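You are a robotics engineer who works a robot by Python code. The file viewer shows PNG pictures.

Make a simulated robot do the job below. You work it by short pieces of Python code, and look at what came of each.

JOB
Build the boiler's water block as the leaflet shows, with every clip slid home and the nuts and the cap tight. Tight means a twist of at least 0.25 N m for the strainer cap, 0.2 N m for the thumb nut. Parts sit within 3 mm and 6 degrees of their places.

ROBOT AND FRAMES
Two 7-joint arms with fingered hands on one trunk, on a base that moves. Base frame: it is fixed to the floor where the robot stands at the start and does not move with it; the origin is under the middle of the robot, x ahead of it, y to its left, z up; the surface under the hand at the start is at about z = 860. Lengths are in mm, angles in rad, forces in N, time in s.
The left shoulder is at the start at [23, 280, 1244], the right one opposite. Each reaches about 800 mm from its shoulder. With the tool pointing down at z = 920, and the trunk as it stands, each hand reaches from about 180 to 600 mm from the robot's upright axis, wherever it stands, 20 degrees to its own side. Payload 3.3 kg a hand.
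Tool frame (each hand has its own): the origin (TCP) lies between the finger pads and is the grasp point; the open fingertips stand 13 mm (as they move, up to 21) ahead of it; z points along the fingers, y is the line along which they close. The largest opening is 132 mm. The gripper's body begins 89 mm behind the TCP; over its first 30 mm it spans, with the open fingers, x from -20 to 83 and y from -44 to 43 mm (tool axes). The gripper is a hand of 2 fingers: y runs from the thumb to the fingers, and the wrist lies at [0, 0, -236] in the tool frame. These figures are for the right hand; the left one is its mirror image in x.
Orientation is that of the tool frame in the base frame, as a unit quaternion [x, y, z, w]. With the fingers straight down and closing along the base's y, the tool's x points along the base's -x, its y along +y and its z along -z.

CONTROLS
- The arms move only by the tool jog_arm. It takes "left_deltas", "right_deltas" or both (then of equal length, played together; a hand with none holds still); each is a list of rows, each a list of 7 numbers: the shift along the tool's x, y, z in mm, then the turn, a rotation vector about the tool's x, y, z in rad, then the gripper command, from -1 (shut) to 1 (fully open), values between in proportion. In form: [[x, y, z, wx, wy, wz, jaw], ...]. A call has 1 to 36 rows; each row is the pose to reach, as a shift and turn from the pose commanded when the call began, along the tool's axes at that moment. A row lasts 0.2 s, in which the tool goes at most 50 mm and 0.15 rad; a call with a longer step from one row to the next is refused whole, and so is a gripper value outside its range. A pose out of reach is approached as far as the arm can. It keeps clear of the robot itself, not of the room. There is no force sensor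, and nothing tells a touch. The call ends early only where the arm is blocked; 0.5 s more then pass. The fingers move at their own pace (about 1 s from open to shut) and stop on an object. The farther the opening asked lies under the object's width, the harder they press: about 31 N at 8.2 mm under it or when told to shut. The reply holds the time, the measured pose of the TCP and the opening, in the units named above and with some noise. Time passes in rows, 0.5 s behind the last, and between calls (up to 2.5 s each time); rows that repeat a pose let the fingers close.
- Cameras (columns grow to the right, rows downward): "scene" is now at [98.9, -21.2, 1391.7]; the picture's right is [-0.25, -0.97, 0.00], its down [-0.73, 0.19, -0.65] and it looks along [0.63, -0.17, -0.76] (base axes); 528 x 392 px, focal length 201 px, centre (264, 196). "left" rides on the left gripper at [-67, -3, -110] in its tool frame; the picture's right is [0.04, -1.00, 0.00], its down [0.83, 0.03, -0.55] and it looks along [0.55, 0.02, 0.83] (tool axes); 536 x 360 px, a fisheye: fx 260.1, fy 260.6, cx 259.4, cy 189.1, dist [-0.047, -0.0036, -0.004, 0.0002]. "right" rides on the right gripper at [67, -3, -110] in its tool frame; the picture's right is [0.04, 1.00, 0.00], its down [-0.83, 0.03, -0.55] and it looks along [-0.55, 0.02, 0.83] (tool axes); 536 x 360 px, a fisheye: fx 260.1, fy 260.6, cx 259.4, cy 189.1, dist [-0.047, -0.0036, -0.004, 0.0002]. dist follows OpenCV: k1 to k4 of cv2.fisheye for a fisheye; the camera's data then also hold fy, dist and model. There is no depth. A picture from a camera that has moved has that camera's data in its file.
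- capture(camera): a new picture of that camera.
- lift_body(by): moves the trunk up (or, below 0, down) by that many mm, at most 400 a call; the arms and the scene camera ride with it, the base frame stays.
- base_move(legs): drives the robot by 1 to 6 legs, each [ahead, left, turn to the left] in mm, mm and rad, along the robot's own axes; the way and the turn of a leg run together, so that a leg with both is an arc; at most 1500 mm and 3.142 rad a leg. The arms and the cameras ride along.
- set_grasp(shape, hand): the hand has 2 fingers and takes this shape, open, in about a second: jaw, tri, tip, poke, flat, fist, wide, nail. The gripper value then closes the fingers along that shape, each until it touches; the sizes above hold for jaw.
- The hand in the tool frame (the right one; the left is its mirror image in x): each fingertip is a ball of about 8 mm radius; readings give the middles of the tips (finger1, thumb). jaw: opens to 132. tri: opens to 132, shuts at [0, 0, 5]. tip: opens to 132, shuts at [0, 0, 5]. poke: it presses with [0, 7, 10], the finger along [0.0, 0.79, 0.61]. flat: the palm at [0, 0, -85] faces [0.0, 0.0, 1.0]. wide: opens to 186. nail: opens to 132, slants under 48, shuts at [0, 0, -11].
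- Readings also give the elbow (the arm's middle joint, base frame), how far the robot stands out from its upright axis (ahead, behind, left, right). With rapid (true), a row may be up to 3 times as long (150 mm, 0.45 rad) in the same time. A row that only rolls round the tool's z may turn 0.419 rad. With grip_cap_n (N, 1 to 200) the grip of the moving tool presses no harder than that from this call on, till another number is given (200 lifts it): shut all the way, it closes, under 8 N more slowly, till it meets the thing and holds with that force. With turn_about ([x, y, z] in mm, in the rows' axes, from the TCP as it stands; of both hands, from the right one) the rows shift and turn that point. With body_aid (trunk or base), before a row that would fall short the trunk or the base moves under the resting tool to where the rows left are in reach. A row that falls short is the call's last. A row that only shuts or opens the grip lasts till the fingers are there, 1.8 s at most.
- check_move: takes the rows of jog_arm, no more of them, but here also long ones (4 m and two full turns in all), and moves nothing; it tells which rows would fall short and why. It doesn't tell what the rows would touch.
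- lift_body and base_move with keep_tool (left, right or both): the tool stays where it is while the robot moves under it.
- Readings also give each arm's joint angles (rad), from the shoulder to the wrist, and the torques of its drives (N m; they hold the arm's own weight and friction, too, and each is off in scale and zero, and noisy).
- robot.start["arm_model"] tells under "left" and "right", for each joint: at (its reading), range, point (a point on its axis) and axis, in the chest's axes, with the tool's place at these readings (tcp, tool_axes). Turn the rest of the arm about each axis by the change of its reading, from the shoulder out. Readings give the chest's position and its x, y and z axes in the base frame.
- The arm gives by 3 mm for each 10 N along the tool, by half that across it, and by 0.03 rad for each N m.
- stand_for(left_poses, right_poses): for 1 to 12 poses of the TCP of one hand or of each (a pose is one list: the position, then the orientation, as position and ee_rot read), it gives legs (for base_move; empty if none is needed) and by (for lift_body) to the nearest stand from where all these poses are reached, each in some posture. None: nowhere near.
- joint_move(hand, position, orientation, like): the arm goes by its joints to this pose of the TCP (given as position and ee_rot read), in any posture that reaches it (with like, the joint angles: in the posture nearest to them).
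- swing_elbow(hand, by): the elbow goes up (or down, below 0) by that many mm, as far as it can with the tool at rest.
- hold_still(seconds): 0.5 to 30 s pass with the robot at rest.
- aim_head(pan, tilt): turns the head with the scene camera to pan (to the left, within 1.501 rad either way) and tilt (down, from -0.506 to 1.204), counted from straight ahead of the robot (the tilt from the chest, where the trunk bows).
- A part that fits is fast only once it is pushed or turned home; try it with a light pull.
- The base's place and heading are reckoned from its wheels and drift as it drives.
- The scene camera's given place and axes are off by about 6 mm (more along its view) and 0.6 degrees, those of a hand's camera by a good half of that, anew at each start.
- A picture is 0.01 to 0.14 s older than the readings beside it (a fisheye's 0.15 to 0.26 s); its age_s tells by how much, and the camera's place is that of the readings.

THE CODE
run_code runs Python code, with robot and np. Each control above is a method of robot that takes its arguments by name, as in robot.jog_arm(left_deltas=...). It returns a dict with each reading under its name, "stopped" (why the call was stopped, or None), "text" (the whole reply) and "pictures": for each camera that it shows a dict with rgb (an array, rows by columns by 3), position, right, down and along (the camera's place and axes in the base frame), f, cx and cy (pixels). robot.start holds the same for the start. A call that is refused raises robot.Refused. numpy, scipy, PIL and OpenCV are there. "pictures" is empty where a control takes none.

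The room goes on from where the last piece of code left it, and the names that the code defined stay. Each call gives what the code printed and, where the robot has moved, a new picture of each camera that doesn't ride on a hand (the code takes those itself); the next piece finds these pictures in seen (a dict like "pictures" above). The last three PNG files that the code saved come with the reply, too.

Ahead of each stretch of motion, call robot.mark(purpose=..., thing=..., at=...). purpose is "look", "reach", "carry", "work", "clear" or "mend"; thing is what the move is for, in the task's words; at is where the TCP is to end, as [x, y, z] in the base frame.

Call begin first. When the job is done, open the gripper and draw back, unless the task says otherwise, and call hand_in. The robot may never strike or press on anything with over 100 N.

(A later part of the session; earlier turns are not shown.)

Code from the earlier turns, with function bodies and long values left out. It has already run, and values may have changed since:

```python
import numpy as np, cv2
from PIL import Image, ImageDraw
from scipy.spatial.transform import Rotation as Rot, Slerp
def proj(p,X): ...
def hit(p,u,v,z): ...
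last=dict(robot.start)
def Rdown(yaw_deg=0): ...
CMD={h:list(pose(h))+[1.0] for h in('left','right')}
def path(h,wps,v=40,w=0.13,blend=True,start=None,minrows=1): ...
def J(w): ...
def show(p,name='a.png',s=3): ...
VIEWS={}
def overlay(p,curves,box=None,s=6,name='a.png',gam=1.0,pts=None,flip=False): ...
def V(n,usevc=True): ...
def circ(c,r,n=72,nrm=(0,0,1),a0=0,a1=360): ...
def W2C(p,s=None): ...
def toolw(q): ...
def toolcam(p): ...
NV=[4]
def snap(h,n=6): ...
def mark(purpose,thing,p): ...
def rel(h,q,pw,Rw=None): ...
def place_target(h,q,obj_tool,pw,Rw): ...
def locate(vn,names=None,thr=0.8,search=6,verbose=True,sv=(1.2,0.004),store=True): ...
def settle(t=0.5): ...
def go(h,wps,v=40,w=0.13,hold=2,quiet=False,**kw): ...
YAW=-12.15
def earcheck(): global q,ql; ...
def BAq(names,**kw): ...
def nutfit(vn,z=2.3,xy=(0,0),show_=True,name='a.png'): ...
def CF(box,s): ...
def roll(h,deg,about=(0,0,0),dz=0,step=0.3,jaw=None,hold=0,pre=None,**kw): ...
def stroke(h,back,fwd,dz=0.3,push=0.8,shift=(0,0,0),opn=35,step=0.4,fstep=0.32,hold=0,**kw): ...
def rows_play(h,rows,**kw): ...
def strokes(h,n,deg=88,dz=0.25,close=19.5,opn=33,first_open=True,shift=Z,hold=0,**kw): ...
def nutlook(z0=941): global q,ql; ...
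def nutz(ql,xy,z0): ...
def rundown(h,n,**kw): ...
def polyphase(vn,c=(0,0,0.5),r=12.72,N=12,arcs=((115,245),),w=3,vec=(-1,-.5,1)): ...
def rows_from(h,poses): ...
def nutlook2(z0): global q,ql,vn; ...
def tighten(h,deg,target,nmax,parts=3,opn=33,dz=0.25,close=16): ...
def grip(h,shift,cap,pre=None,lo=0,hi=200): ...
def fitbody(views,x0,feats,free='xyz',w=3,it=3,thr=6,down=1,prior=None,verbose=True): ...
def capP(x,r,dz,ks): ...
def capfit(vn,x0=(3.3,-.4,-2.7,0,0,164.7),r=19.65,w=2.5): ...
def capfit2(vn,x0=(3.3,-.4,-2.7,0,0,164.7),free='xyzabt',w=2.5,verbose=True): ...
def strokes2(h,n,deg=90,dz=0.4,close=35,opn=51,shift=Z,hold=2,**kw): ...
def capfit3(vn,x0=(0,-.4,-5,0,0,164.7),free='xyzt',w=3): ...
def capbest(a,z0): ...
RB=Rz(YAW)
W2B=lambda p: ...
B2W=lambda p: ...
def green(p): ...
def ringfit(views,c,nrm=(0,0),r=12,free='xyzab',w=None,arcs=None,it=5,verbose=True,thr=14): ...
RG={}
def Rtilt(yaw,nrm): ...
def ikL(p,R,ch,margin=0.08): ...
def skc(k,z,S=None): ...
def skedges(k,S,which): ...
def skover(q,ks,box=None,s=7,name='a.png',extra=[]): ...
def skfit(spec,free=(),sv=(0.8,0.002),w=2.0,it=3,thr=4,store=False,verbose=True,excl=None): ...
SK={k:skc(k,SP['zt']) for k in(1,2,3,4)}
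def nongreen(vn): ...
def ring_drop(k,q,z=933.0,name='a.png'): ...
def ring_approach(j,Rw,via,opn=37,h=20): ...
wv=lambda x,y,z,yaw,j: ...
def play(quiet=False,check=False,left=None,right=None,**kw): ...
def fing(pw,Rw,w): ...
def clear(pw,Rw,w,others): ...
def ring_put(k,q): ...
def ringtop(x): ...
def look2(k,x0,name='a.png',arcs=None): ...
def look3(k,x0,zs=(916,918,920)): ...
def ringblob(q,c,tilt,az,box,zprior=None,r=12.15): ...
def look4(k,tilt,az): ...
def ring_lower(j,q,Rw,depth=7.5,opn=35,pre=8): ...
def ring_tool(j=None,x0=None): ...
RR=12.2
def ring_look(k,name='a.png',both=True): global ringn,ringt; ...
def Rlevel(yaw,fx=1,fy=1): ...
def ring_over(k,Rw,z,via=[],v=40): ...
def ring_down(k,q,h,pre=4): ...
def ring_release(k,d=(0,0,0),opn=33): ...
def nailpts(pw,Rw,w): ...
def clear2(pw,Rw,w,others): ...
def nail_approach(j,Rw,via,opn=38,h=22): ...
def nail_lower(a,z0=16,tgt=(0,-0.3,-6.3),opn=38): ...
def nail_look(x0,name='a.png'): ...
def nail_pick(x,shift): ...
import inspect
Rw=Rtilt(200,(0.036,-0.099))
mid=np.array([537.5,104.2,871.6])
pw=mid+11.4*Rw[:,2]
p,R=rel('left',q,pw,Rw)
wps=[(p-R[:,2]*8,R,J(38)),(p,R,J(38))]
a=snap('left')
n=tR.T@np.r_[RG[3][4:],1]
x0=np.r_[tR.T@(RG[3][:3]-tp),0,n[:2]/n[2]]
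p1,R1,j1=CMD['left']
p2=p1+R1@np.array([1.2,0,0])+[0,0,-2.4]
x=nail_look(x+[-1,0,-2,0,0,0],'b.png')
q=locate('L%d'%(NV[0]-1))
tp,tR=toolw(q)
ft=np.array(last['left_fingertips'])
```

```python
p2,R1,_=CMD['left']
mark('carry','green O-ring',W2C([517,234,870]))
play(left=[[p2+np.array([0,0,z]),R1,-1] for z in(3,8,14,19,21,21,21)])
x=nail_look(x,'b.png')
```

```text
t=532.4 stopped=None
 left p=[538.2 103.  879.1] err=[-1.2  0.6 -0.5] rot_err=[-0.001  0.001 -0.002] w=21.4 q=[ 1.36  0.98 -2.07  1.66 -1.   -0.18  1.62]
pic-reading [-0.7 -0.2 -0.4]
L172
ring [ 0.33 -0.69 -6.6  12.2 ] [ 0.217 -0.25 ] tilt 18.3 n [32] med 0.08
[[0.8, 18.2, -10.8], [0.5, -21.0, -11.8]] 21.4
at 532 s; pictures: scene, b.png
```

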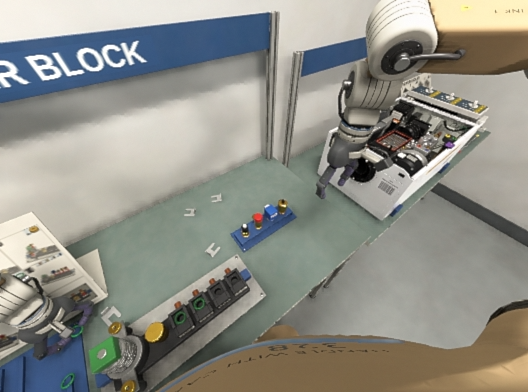

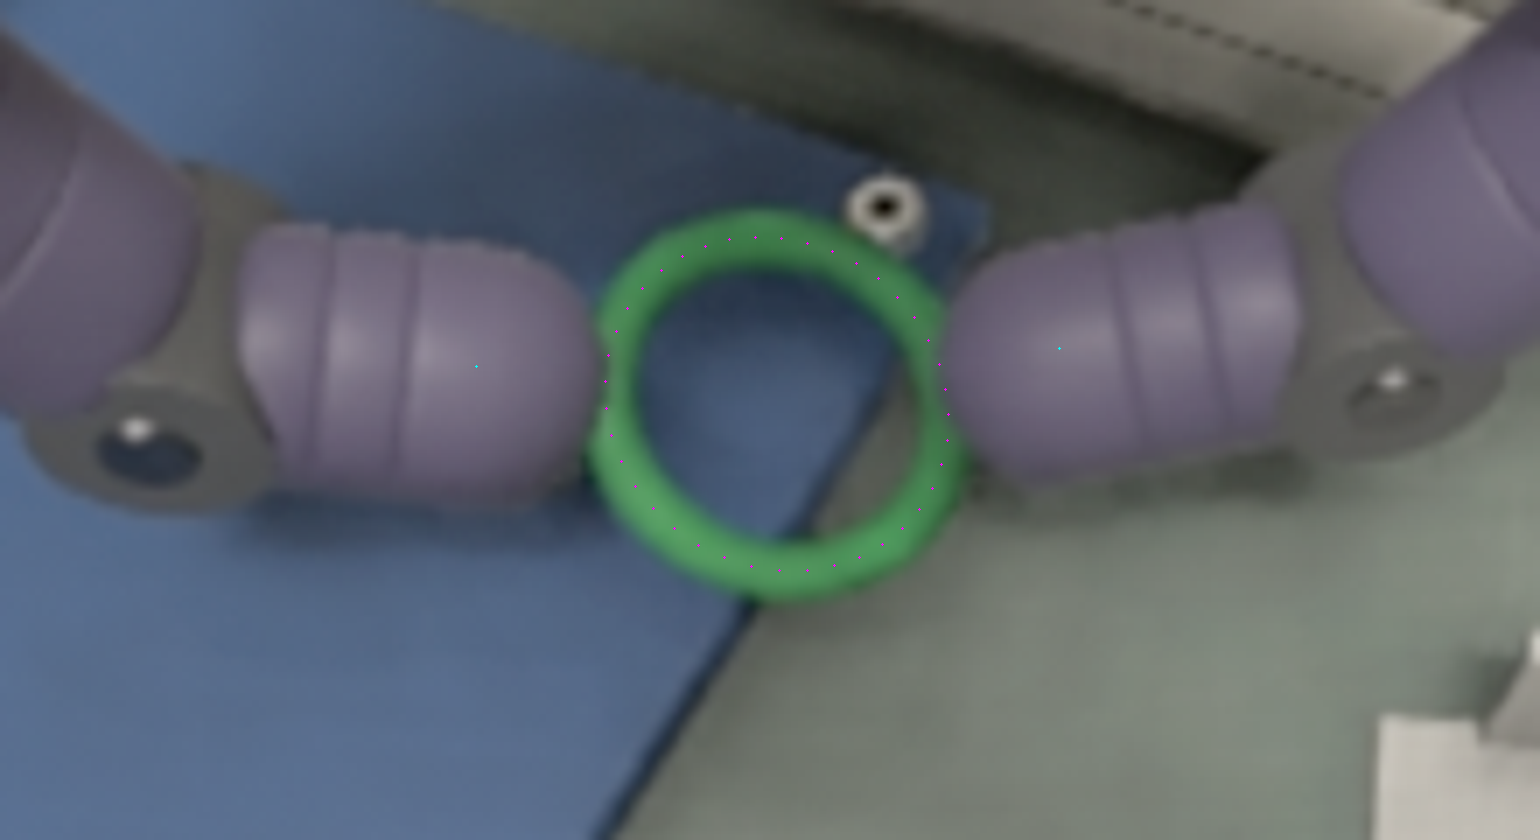

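```python
ringt=x[:3].copy();ringn=x[4:].copy()
Rw=Rlevel(213,1,0.25);print(Rw.round(3))
c=np.array([519.6,232.4,884.]);pw=c-Rw@ringt
q=locate('L172');p,R=rel('left',q,pw,Rw);p0=CMD['left'][0]
Rm_=Slerp([0,1],Rot.from_matrix([CMD['left'][1],R]))(0.6).as_matrix()
wps=[((p0*0.4+p*0.6)+[0,0,4],Rm_,-1),(p,R,-1)]
play(left=path('left',wps),check=True)
go('left',wps,v=22,w=0.07,hold=3)
x=nail_look(x,'b.png');a='L%d'%(NV[0]-1);q=locate(a);show(q,'a.png');print(toolw(q))
```

```text
[[ 0.823  0.549 -0.143]
 [ 0.527 -0.834 -0.165]
 [-0.21   0.06  -0.976]]
L172 corr [ 0.8  0.9 -0.4] [ 0.9  0.  -2.6] scrFL:0.2 trayFR:0.2 trayNL:0.1
every row is in reach
left fingertips at the last pose, as now bent (base frame): [[533.0, 214.0, 891.0], [512.0, 247.0, 890.0]]
t=534.7 stopped=None
 left p=[521.9 228.8 880.1] err=[0.1 1.8 1.3] rot_err=[-0.001  0.003 -0.002] w=21.5 q=[ 1.24  1.42 -2.07  1.53 -0.74  0.2   1.28]
pic-reading [-0.2 -0.8 -0.5]
L173
ring [ 0.37 -0.62 -6.29 12.2 ] [ 0.217 -0.263] tilt 18.8 n [32] med 0.04
[[0.2, 17.1, -10.9], [0.5, -21.0, -11.8]] 21.5
L173 corr [ 0.1  0.4 -0.8] [ 1.1  0.4 -0.2] trayFR:0.1 trayNL:0.0
(array([519.434, 231.171, 879.026]), array([[ 0.822,  0.55 , -0.147],
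       [ 0.528, -0.833, -0.165],
       [-0.213,  0.058, -0.975]]))
at 535 s; pictures: scene, b.png, a.png
```

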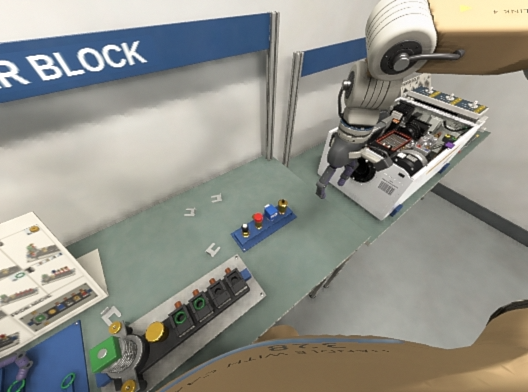

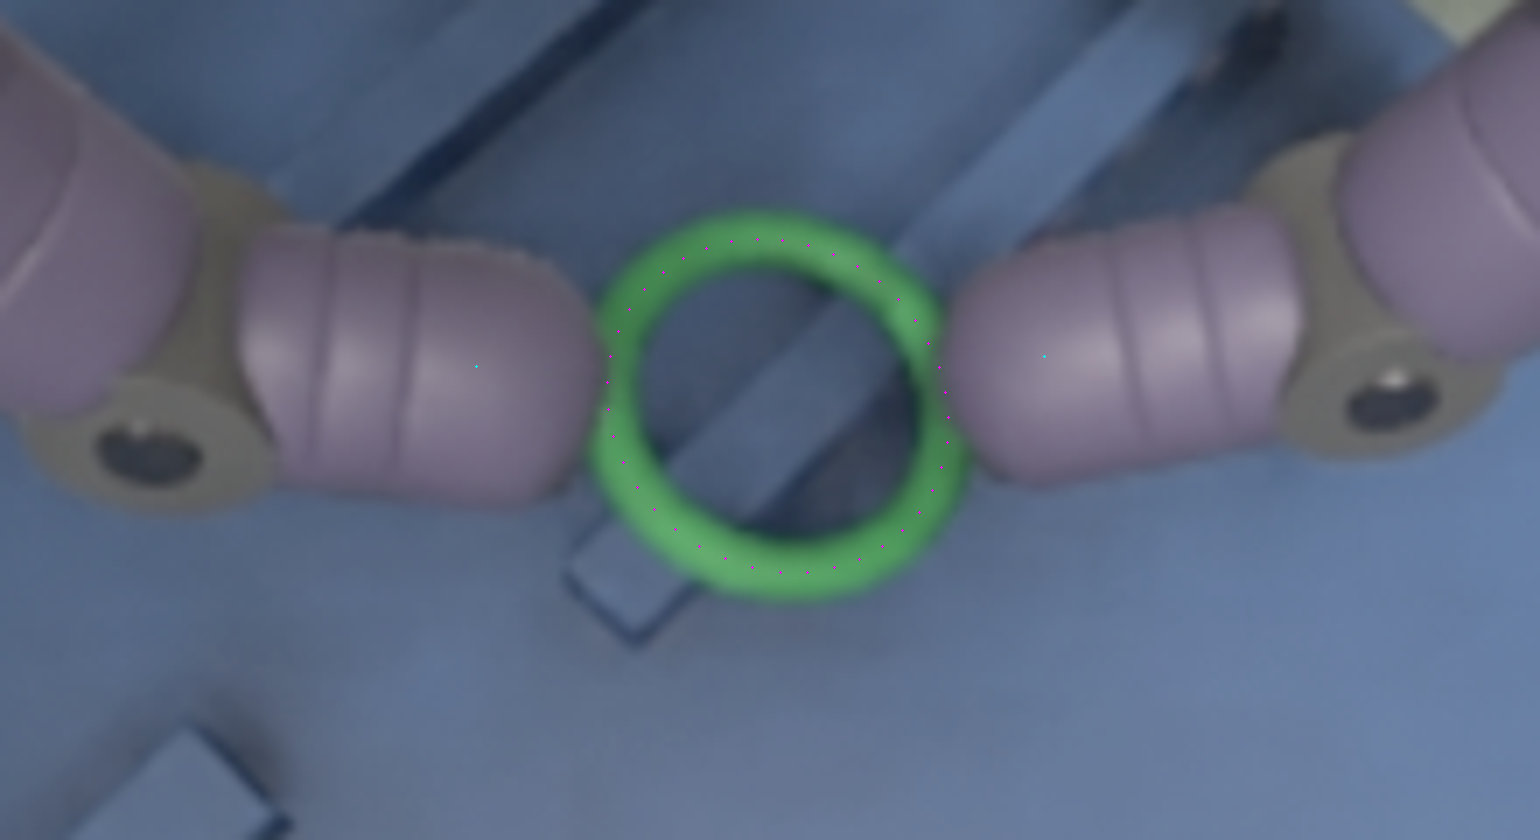

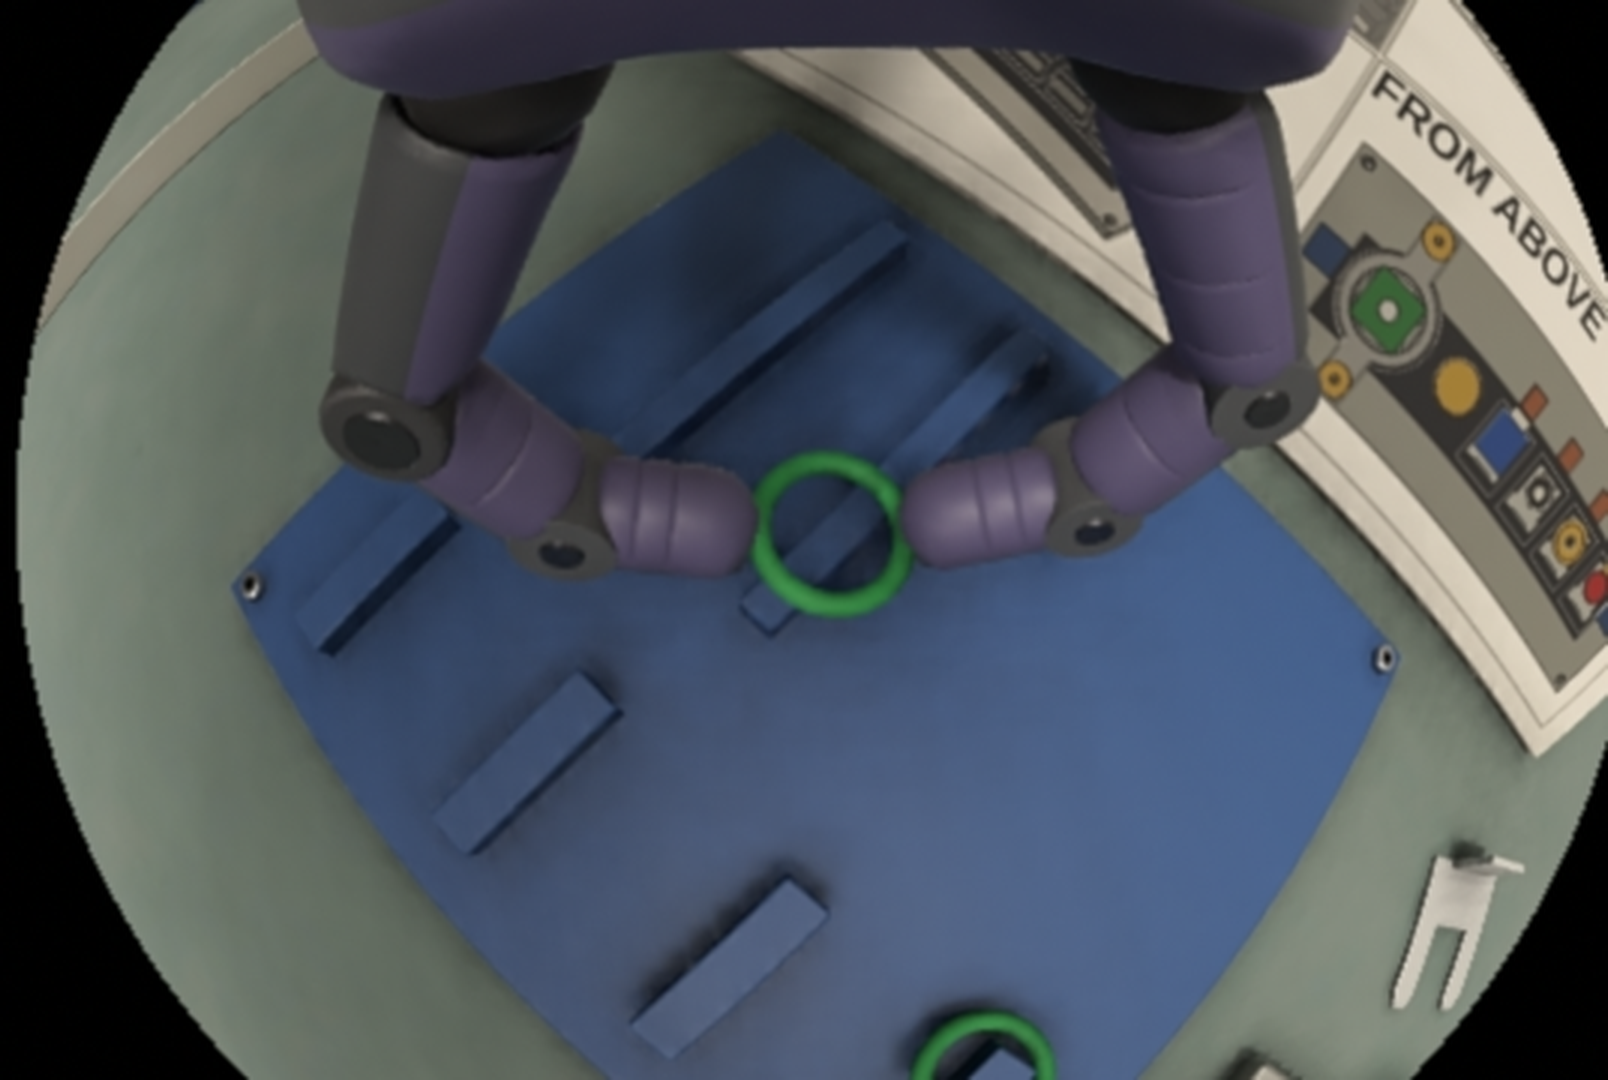

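```python
U7=lambda X,Y:(370-X/7-.5,240-Y/7-.5)
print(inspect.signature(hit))
P=np.array([hit(q,*U7(*u),873) if len(inspect.signature(hit).parameters)>3 else hit(q,U7(*u),873) for u in[(570,571),(637,638),(1110,25),(1185,88),(760,385),(840,430)]]);print(P.round(1));print((P@RB).round(1))
tp,tR=toolw(q);c=tp+tR@x[:3];print(c,(c@RB).round(1));n=tR@np.r_[x[4:],1];print(n/n[2])
```

```text
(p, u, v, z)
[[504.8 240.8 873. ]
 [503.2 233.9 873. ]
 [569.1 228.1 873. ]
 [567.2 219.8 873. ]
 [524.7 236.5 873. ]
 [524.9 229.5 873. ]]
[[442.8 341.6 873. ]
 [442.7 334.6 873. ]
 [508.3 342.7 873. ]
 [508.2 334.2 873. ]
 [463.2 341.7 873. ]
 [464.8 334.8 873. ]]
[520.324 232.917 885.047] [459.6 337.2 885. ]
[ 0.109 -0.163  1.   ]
at 535 s; pictures: none, as the robot has not moved
```

```python
ringt=x[:3].copy()
cw=RB@np.array([459.8,338.5,876.0]);p,_=rel('left',q,cw-tR@ringt);R=CMD['left'][1]
go('left',[(p,R,-1)],v=5,hold=2)
x=nail_look(x,'a.png');a='L%d'%(NV[0]-1);q=locate(a);tp,tR=toolw(q);c=tp+tR@x[:3];print(c,(c@RB).round(1));n=tR@np.r_[x[4:],1];print(n/n[2]@RB)
```

```text
t=536.0 stopped=None
 left p=[522.7 229.6 869.6] err=[ 0.5  1.4 -0.1] rot_err=[-0.002  0.003 -0.004] w=21.6 q=[ 1.21  1.4  -2.08  1.49 -0.7   0.22  1.28]
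pic-reading [ 0.  -2.1  0.8]
L174
ring [ 0.34 -0.77 -6.54 12.2 ] [ 0.404 -0.254] tilt 25.5 n [32] med 0.07
[[0.0, 17.7, -10.6], [0.5, -21.0, -11.8]] 21.6
L174 corr [-0.2  0.5 -0.3] [1.4 0.7 0.4] trayFR:0.0 trayNL:0.0
[520.845 233.39  875.99 ] [460.1 337.8 876. ]
[ 0.009 -0.245  1.   ]
at 536 s; pictures: scene, a.png
```

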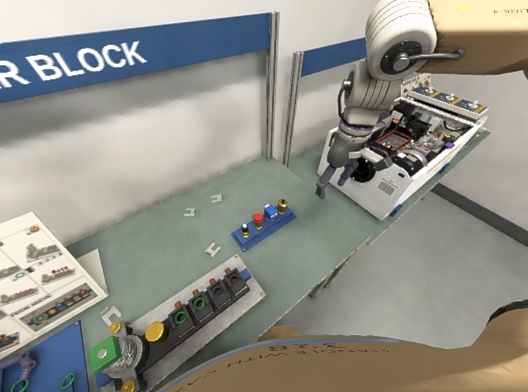

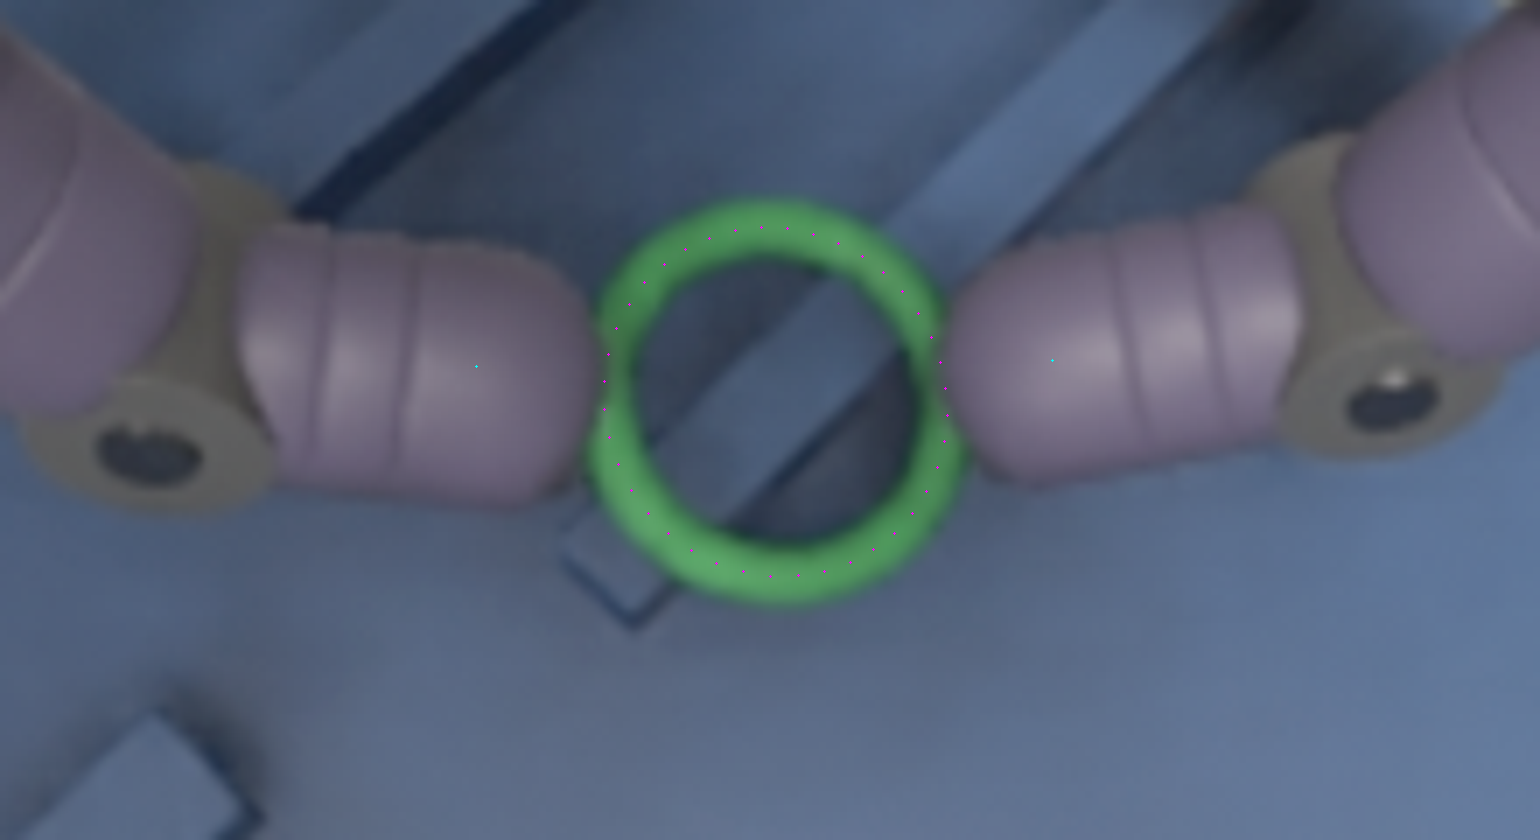

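```python
p1,R1,_=CMD['left']
play(left=[[p1,R1,J(35)]]*3)
x=nail_look(x*[1,1,1,1,0.55,0.2],'a.png');a='L%d'%(NV[0]-1);q=locate(a);tp,tR=toolw(q);c=tp+tR@x[:3];print(c,(c@RB).round(1));n=tR@np.r_[x[4:],1];print(n/n[2]@RB)
```

```text
t=537.6 stopped=None
 left p=[522.4 230.  870.8] err=[0.2 1.8 1.1] rot_err=[-0.001  0.003 -0.002] w=34.9 q=[ 1.21  1.4  -2.08  1.49 -0.7   0.22  1.28]
pic-reading [ 0.1 -2.  -1.2]
L175
ring [-0.25 -0.77 -6.38 12.2 ] [ 0.226 -0.046] tilt 13.0 n [32] med 0.05
[[0.4, 25.9, -11.1], [0.2, -26.5, -11.1]] 34.9
L175 corr [ 0.8  1.  -1.3] [ 1.9 -0.3 -0.4] trayFR:0.1 trayNL:0.0
[521.25  233.994 875.185] [460.3 338.5 875.2]
[-0.015  0.003  1.   ]
at 538 s; pictures: scene, a.png
```

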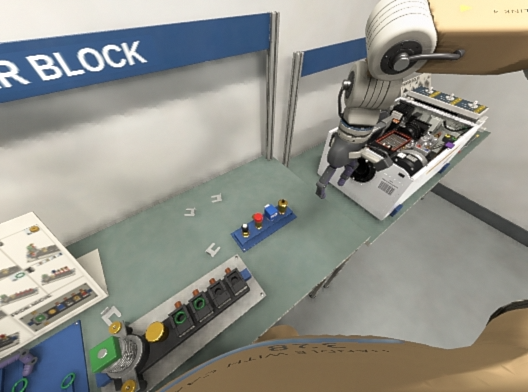

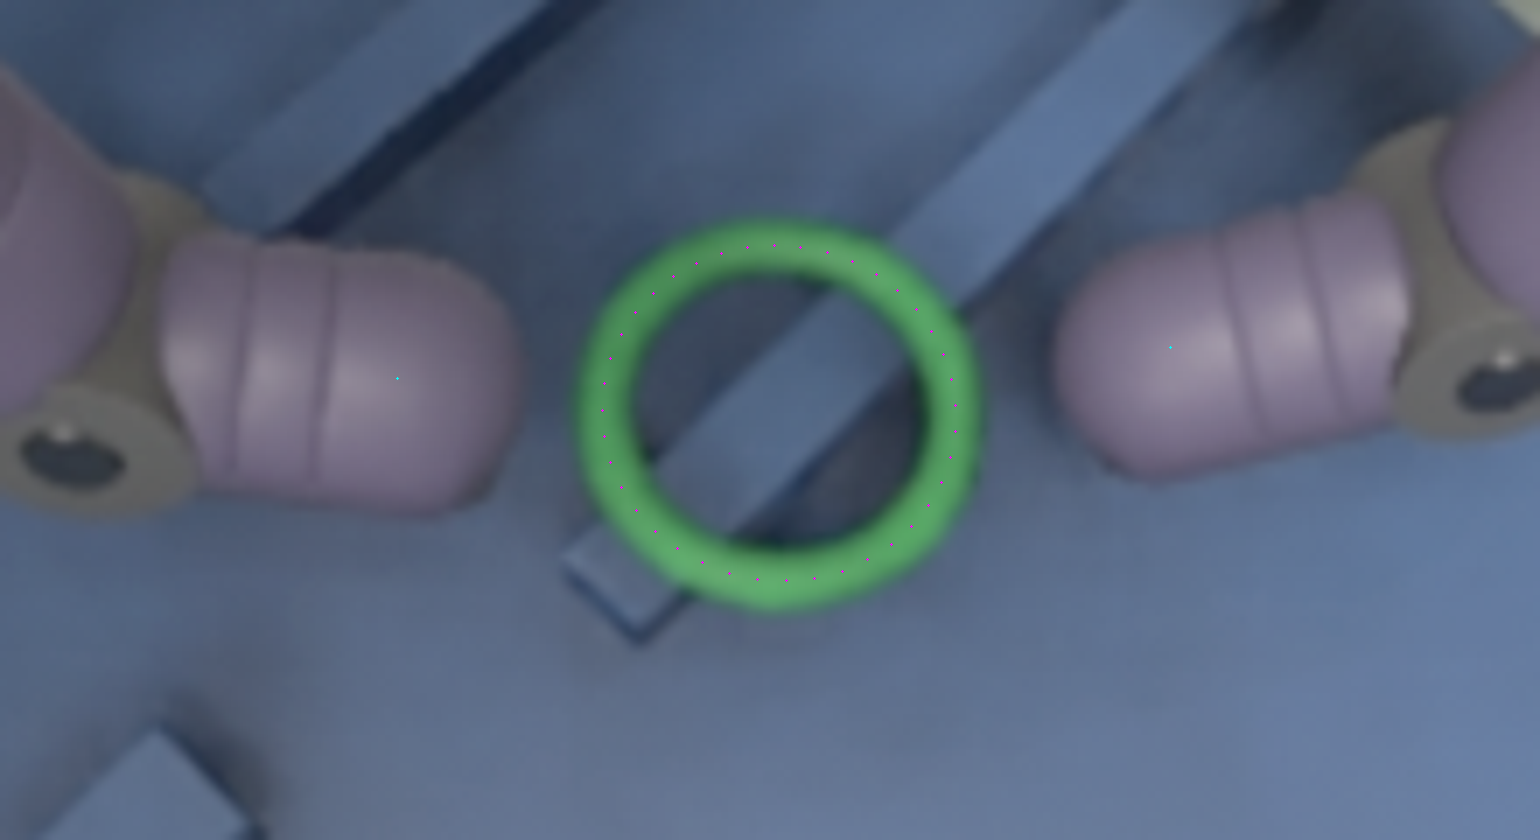

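```python
RG[3]=np.r_[c,12.2,0,0]
Rw=Rdown(213);tgt=np.array([0.3,-0.6,-10.9])
p,R=place_target('left',q,tgt,c,Rw)
mark('reach','green O-ring',p)
p0,R0,_=CMD['left']
go('left',[(p+[0,0,3],R,J(35)),(p,R,J(35))],v=5,w=0.08,hold=2)
x=nail_look(np.r_[tgt,12.2,0,0],'a.png');a='L%d'%(NV[0]-1);q=locate(a);tp,tR=toolw(q);c=tp+tR@x[:3];print(c,(c@RB).round(1),tp)
```

```text
t=539.3 stopped=None
 left p=[521.4 230.  864.3] err=[-1.2  0.9 -0.7] rot_err=[-0.002  0.001 -0.002] w=34.9 q=[ 1.2   1.4  -2.07  1.7  -0.71 -0.16  1.41]
pic-reading [ 1.  -1.4  0.5]
L176
ring [  0.65  -1.68 -11.31  12.2 ] [-0.001 -0.001] tilt 0.1 n [32] med 0.07
[[0.4, 25.9, -11.1], [0.2, -26.5, -11.1]] 34.9
L176 corr [ 1.7  0.6 -0.6] [ 0.1 -1.2  1.2] trayFR:0.1 trayNL:0.0
[520.947 234.029 875.28 ] [460.  338.4 875.3] [521.361 232.227 863.983]
at 539 s; pictures: scene, a.png
```

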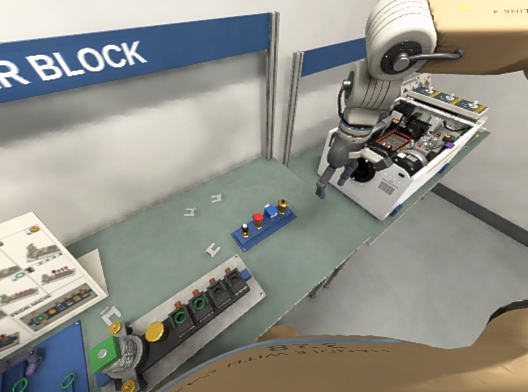

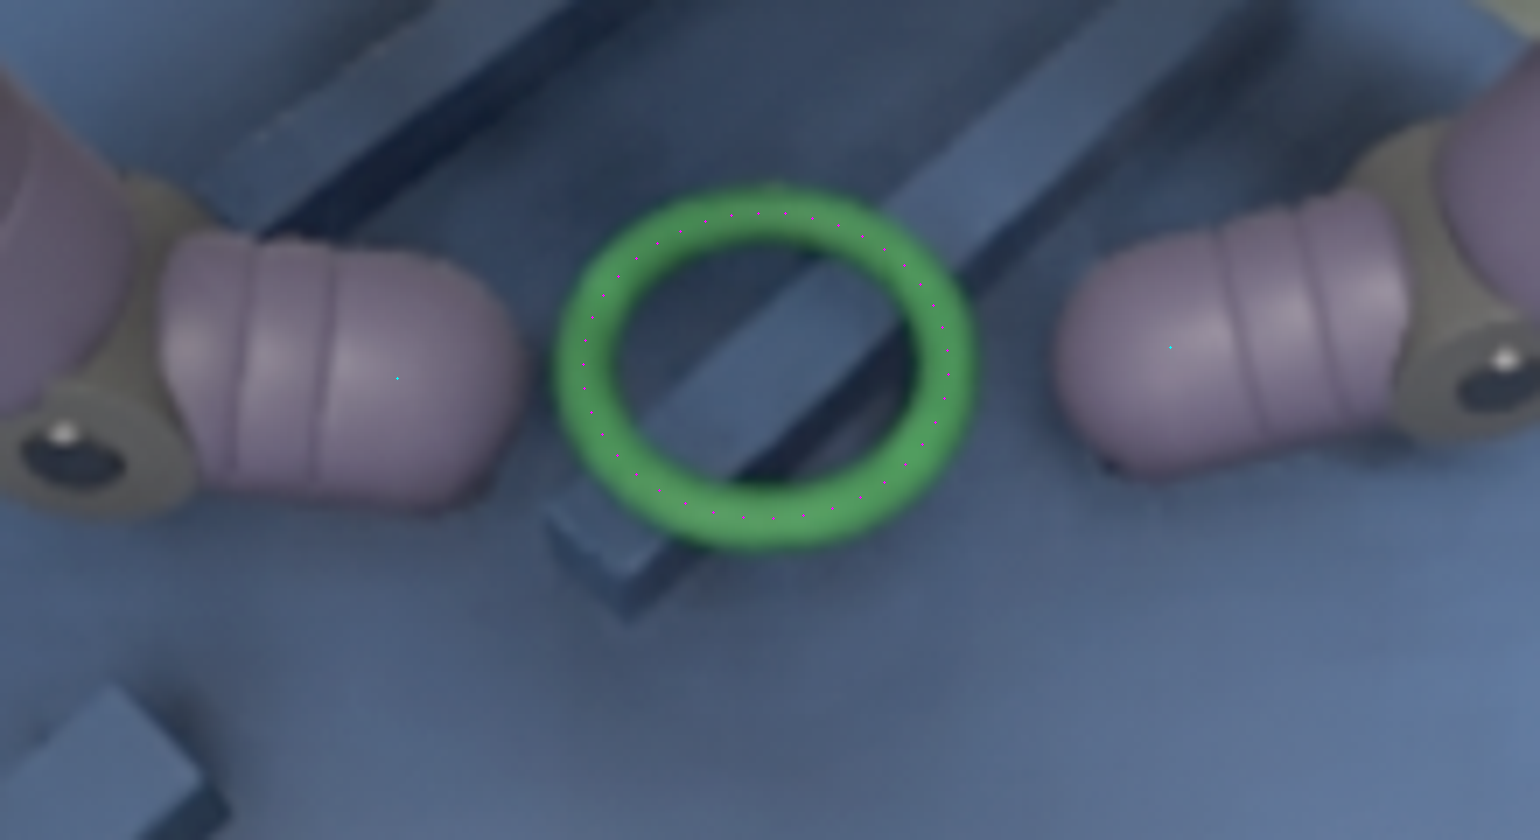

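```python
p1,R1,j1=CMD['left'];p2=p1+R1@np.array([0.2,-1.0,0])
play(left=[[p2,R1,j1]]+[[p2,R1,-1]]*2,grip_cap_n=3)
x=nail_look(x,'b.png');assert 19<last['left_width']<30 and abs(x[0])<2.5
mark('carry','green O-ring',W2C(SK[3]+[0,0,0]))
play(left=[[p2+np.array([0,0,z]),R1,-1] for z in(5,13,20,20,20)])
x=nail_look(x)
```

```text
t=540.6 stopped=None
 left p=[521.4 230.9 864.9] err=[-0.8  0.8 -0.1] rot_err=[-0.002  0.001 -0.002] w=24.5 q=[ 1.2   1.41 -2.07  1.7  -0.7  -0.16  1.41]
pic-reading [ 1.3 -1.7 -0.6]
L177
ring [  0.65  -1.39 -11.99  12.2 ] [-0.012  0.027] tilt 1.7 n [32] med 0.06
[[0.5, 19.0, -11.3], [0.0, -22.1, -11.9]] 24.5
t=541.6 stopped=None
 left p=[522.5 229.8 885.6] err=[ 0.3 -0.3  0.6] rot_err=[-0.002  0.001 -0.002] w=23.5 q=[ 1.25  1.46 -2.03  1.76 -0.79 -0.17  1.41]
pic-reading [ 0.6  0.1 -0.6]
L178
ring [  0.54  -1.06 -11.12  12.2 ] [-0.004  0.012] tilt 0.7 n [32] med 0.04
[[0.5, 19.0, -11.3], [0.4, -22.0, -11.3]] 23.5
at 542 s; pictures: scene, b.png, a.png
```

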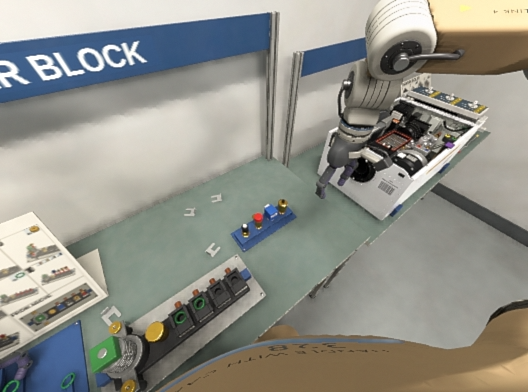

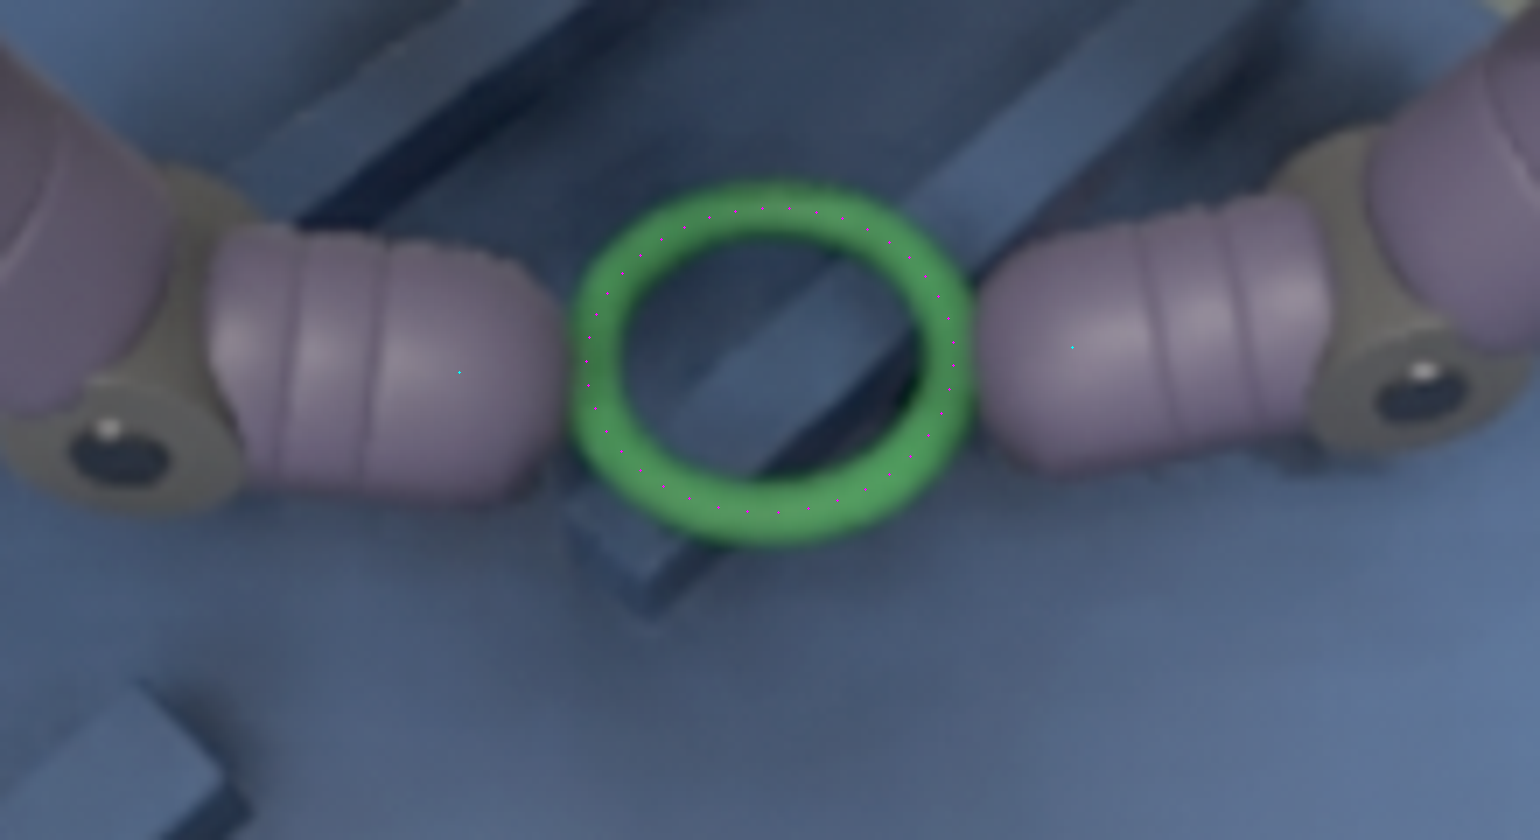

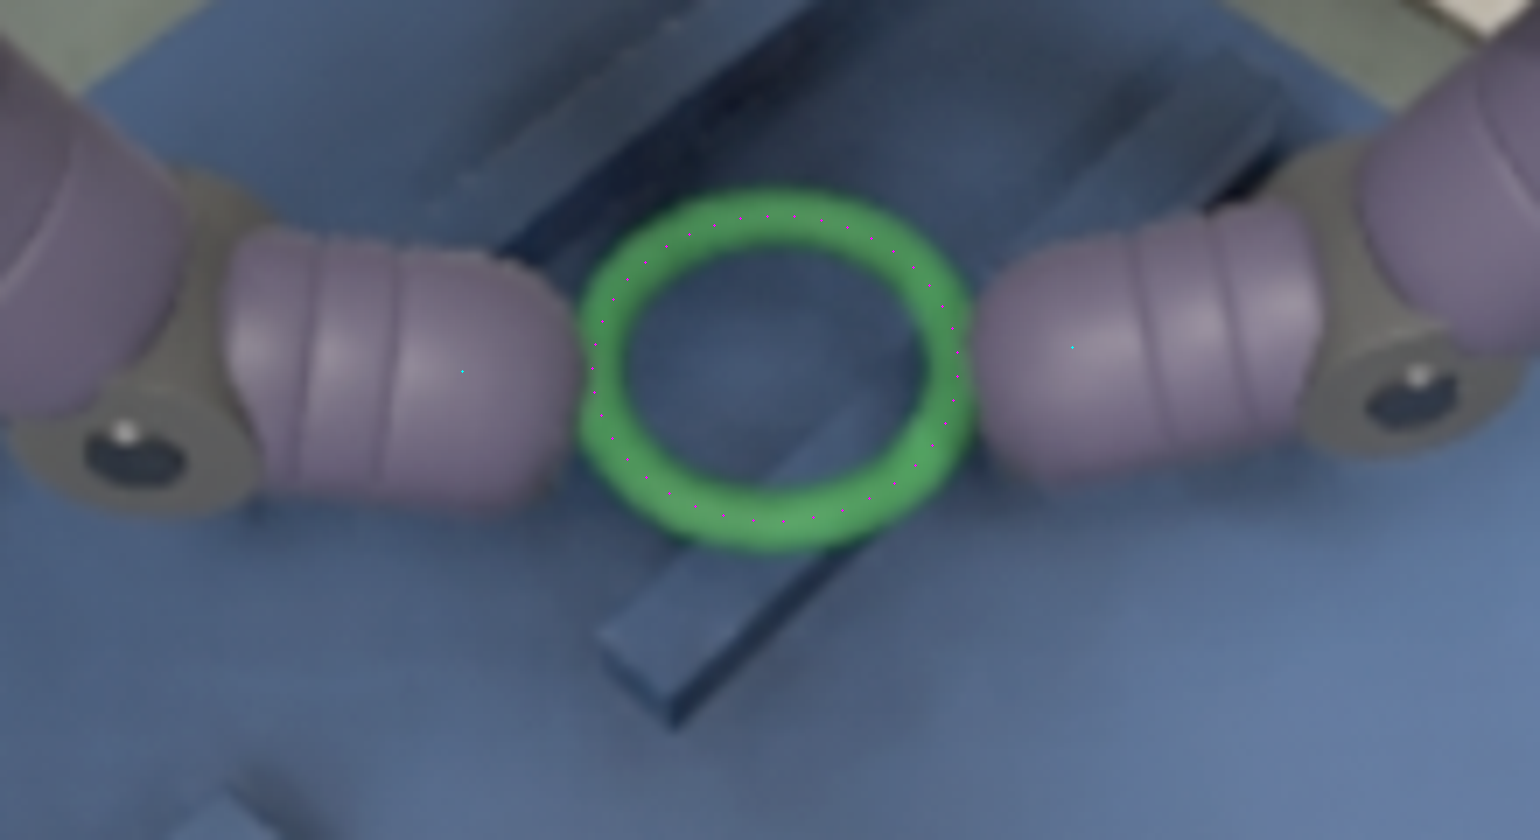

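```python
ringt=x[:3].copy();ringn=x[4:].copy()
Rw=Rlevel(YAW+135)
via=[wv(495,170,940,198,-1),wv(475,60,972,170,-1),wv(420,-65,968,143,-1)]
r_=ring_over(3,Rw,SK[3][2]+19,via=via,v=40)
print(r_ if not isinstance(r_,dict) else 'q')
```

```text
every row is in reach
left fingertips at the last pose, as now bent (base frame): [[309.0, -209.0, 944.0], [343.0, -187.0, 944.0]]
t=546.3 stopped=None
 left p=[ 326.5 -197.   934.6] err=[1.4 2.3 3.1] rot_err=[ 0.     0.001 -0.001] w=23.5 q=[ 1.45 -0.03 -1.96  1.7  -1.21 -0.18  1.32]
pic-reading [-1.4 -1.7 -0.1]
L179
{}
L179 [ 0.5 -0.1 -0.7] [-1.1 -1.4  1.3] n 137
med px 0.29
ring [  0.87  -0.79 -10.9   12.2 ] [-0.01   0.004] tilt 0.6 n [32] med 0.13
ring - socket (block axes) [ 1.18  1.14 21.28] tilt 0.5
 seated ring 2 seen at [ 0.31  0.45 -0.54]
q
at 546 s; pictures: scene, a.png
```

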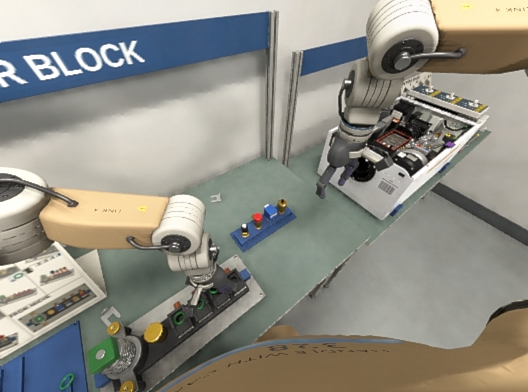

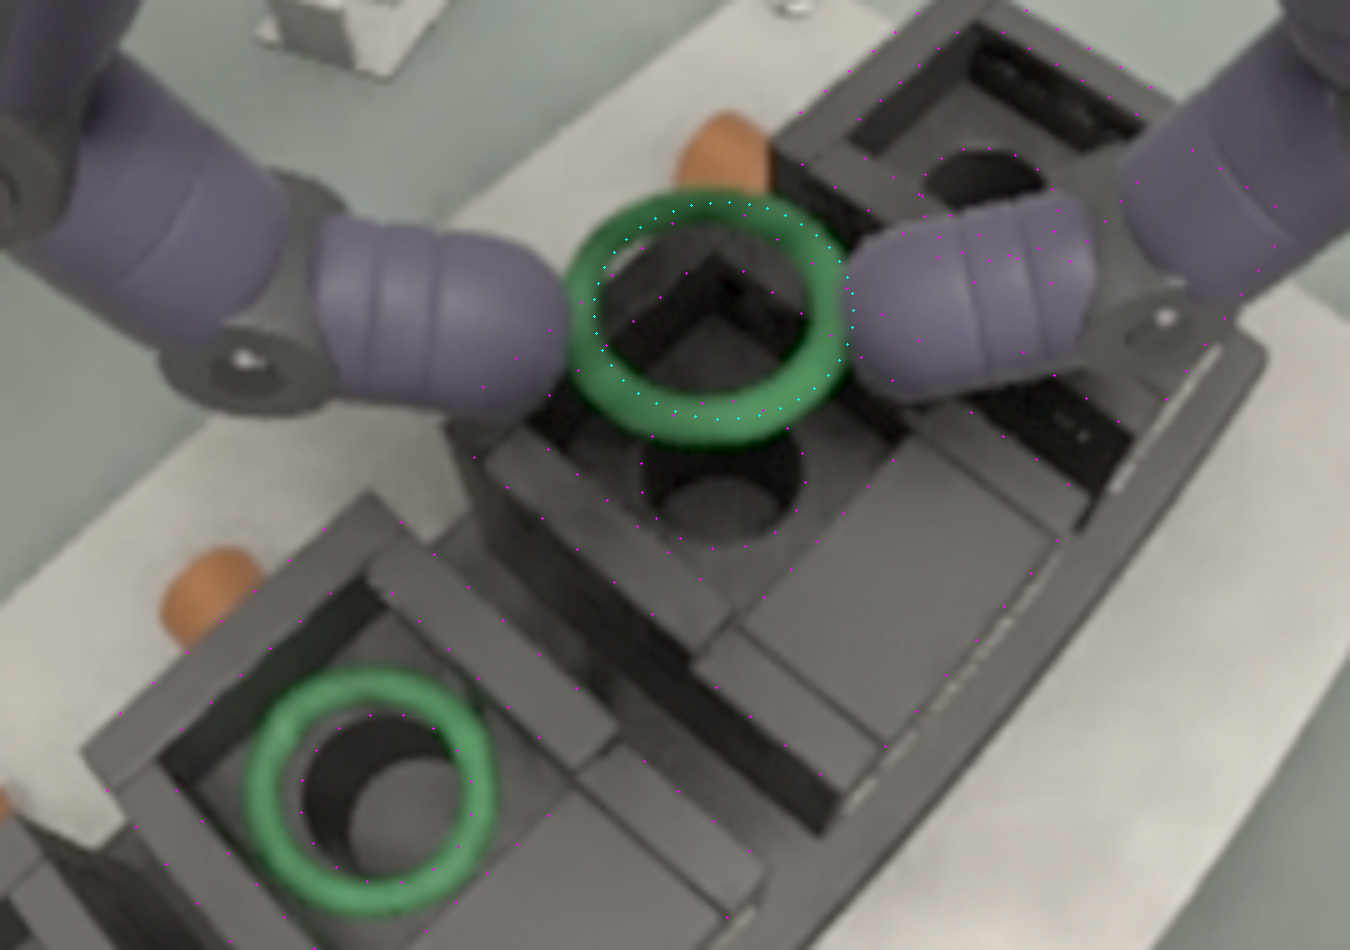

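```python
q=r_
q=ring_down(3,q,9.6)
```

```text
t=547.6 stopped=None
 left p=[ 324.2 -198.7  923.3] err=[0.5 1.5 3.5] rot_err=[ 0.     0.001 -0.001] w=23.6 q=[ 1.42 -0.05 -1.98  1.66 -1.19 -0.2   1.3 ]
pic-reading [ 0.3 -2.6 -1. ]
L180
{}
L180 [ 0.4  1.3 -1.1] [ 1.3 -0.6  1.2] n 144
med px 0.32
ring [  1.65  -0.84 -10.04  12.2 ] [0.022 0.   ] tilt 1.3 n [32] med 0.09
ring - socket (block axes) [ 0.35 -0.18  8.11] tilt 1.5
 seated ring 2 seen at [ 0.27  0.49 -0.32]
at 548 s; pictures: scene, a.png
```

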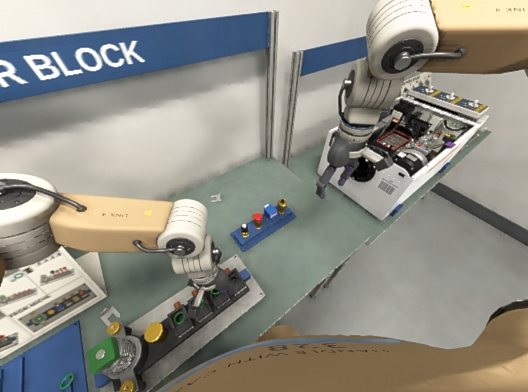

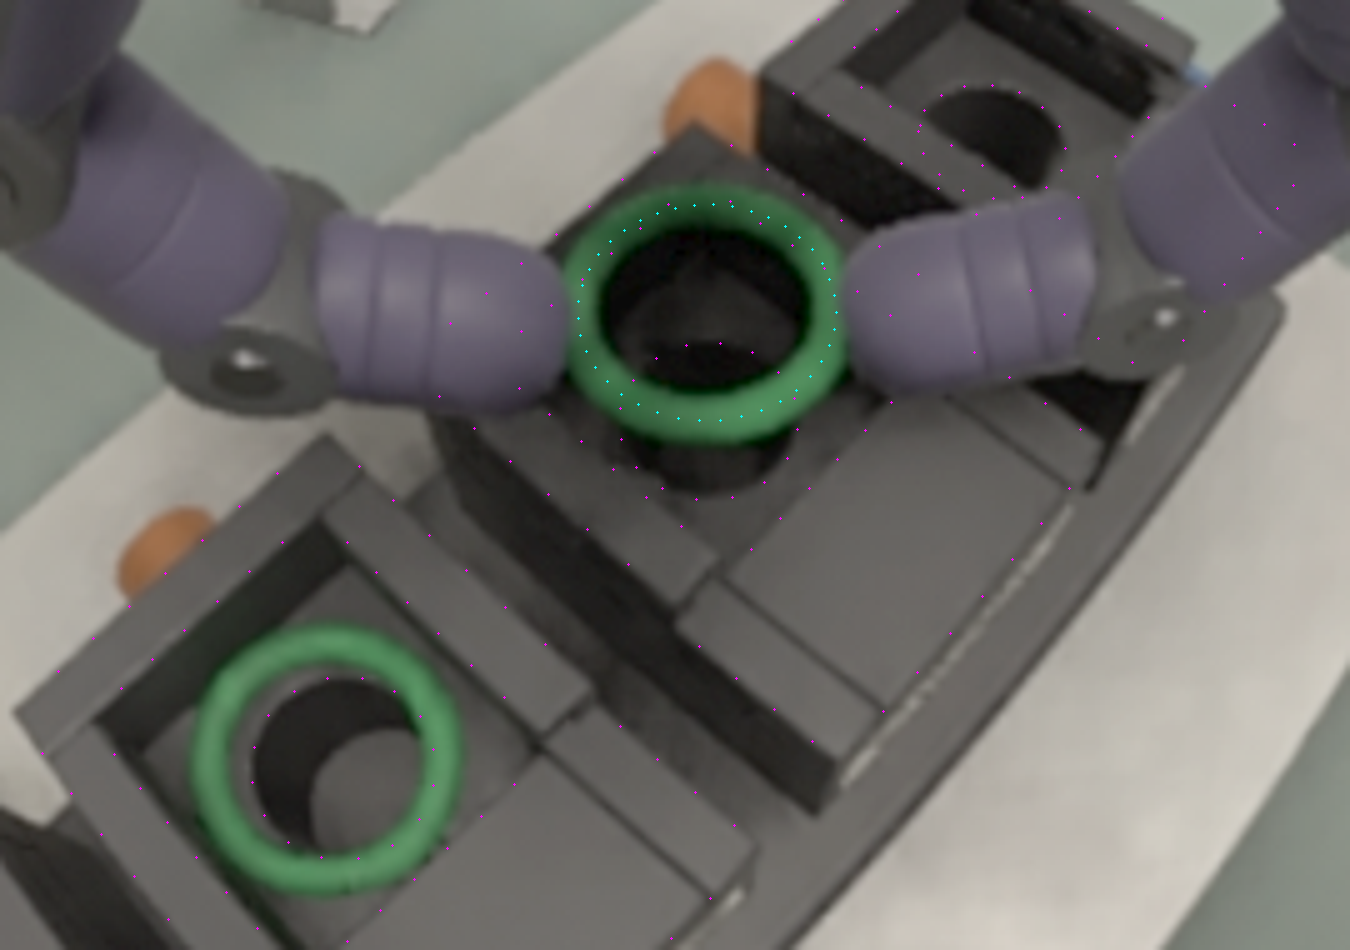

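```python
qt=toolcam(VIEWS['L180']);tp,tR=toolw(q)
for z in(-10.5,-11.1):
    xx=ringfit([qt],[0.6,-0.9,z],(0,0),free='xyab',r=RR,arcs=[[(-50,50),(130,230)]]);print(((tp+tR@xx[:3]-SK[3])@RB).round(2))
xx=ringfit([qt],[0.6,-0.9,-11],(0,0),free='xyzab',r=RR,arcs=[[(-70,70),(110,250)]]);print(((tp+tR@xx[:3]-SK[3])@RB).round(2))
print(last['left_fingertips'],ringt)
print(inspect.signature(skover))
overlay(q,[proj(q,SK[3]+np.array([[a,b,0] for a in np.arange(-15.6,15.7,1.3) for b in(-15.6,15.6)]+[[15.6,b,0] for b in np.arange(-15.6,15.7,1.3)]+[[a,b,0] for a in np.arange(-15.6,21.8,1.3) for b in(-21.75,21.75)]+[[21.8,b,0] for b in np.arange(-21.7,21.8,1.3)])@RB.T),proj(q,circ(SK[3]+[0,0,-13],9.7,40))],box=(190,110,340,220),s=9,name='a.png',flip=True,gam=0.55)
```

```text
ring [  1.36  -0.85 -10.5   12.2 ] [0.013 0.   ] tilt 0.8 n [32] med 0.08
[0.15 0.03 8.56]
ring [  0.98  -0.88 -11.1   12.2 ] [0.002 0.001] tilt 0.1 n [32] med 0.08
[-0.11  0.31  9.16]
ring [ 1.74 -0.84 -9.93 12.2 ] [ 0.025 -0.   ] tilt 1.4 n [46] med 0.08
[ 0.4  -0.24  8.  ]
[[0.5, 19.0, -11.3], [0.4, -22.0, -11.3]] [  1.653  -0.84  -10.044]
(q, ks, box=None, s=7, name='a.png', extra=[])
at 548 s; pictures: a.png
```

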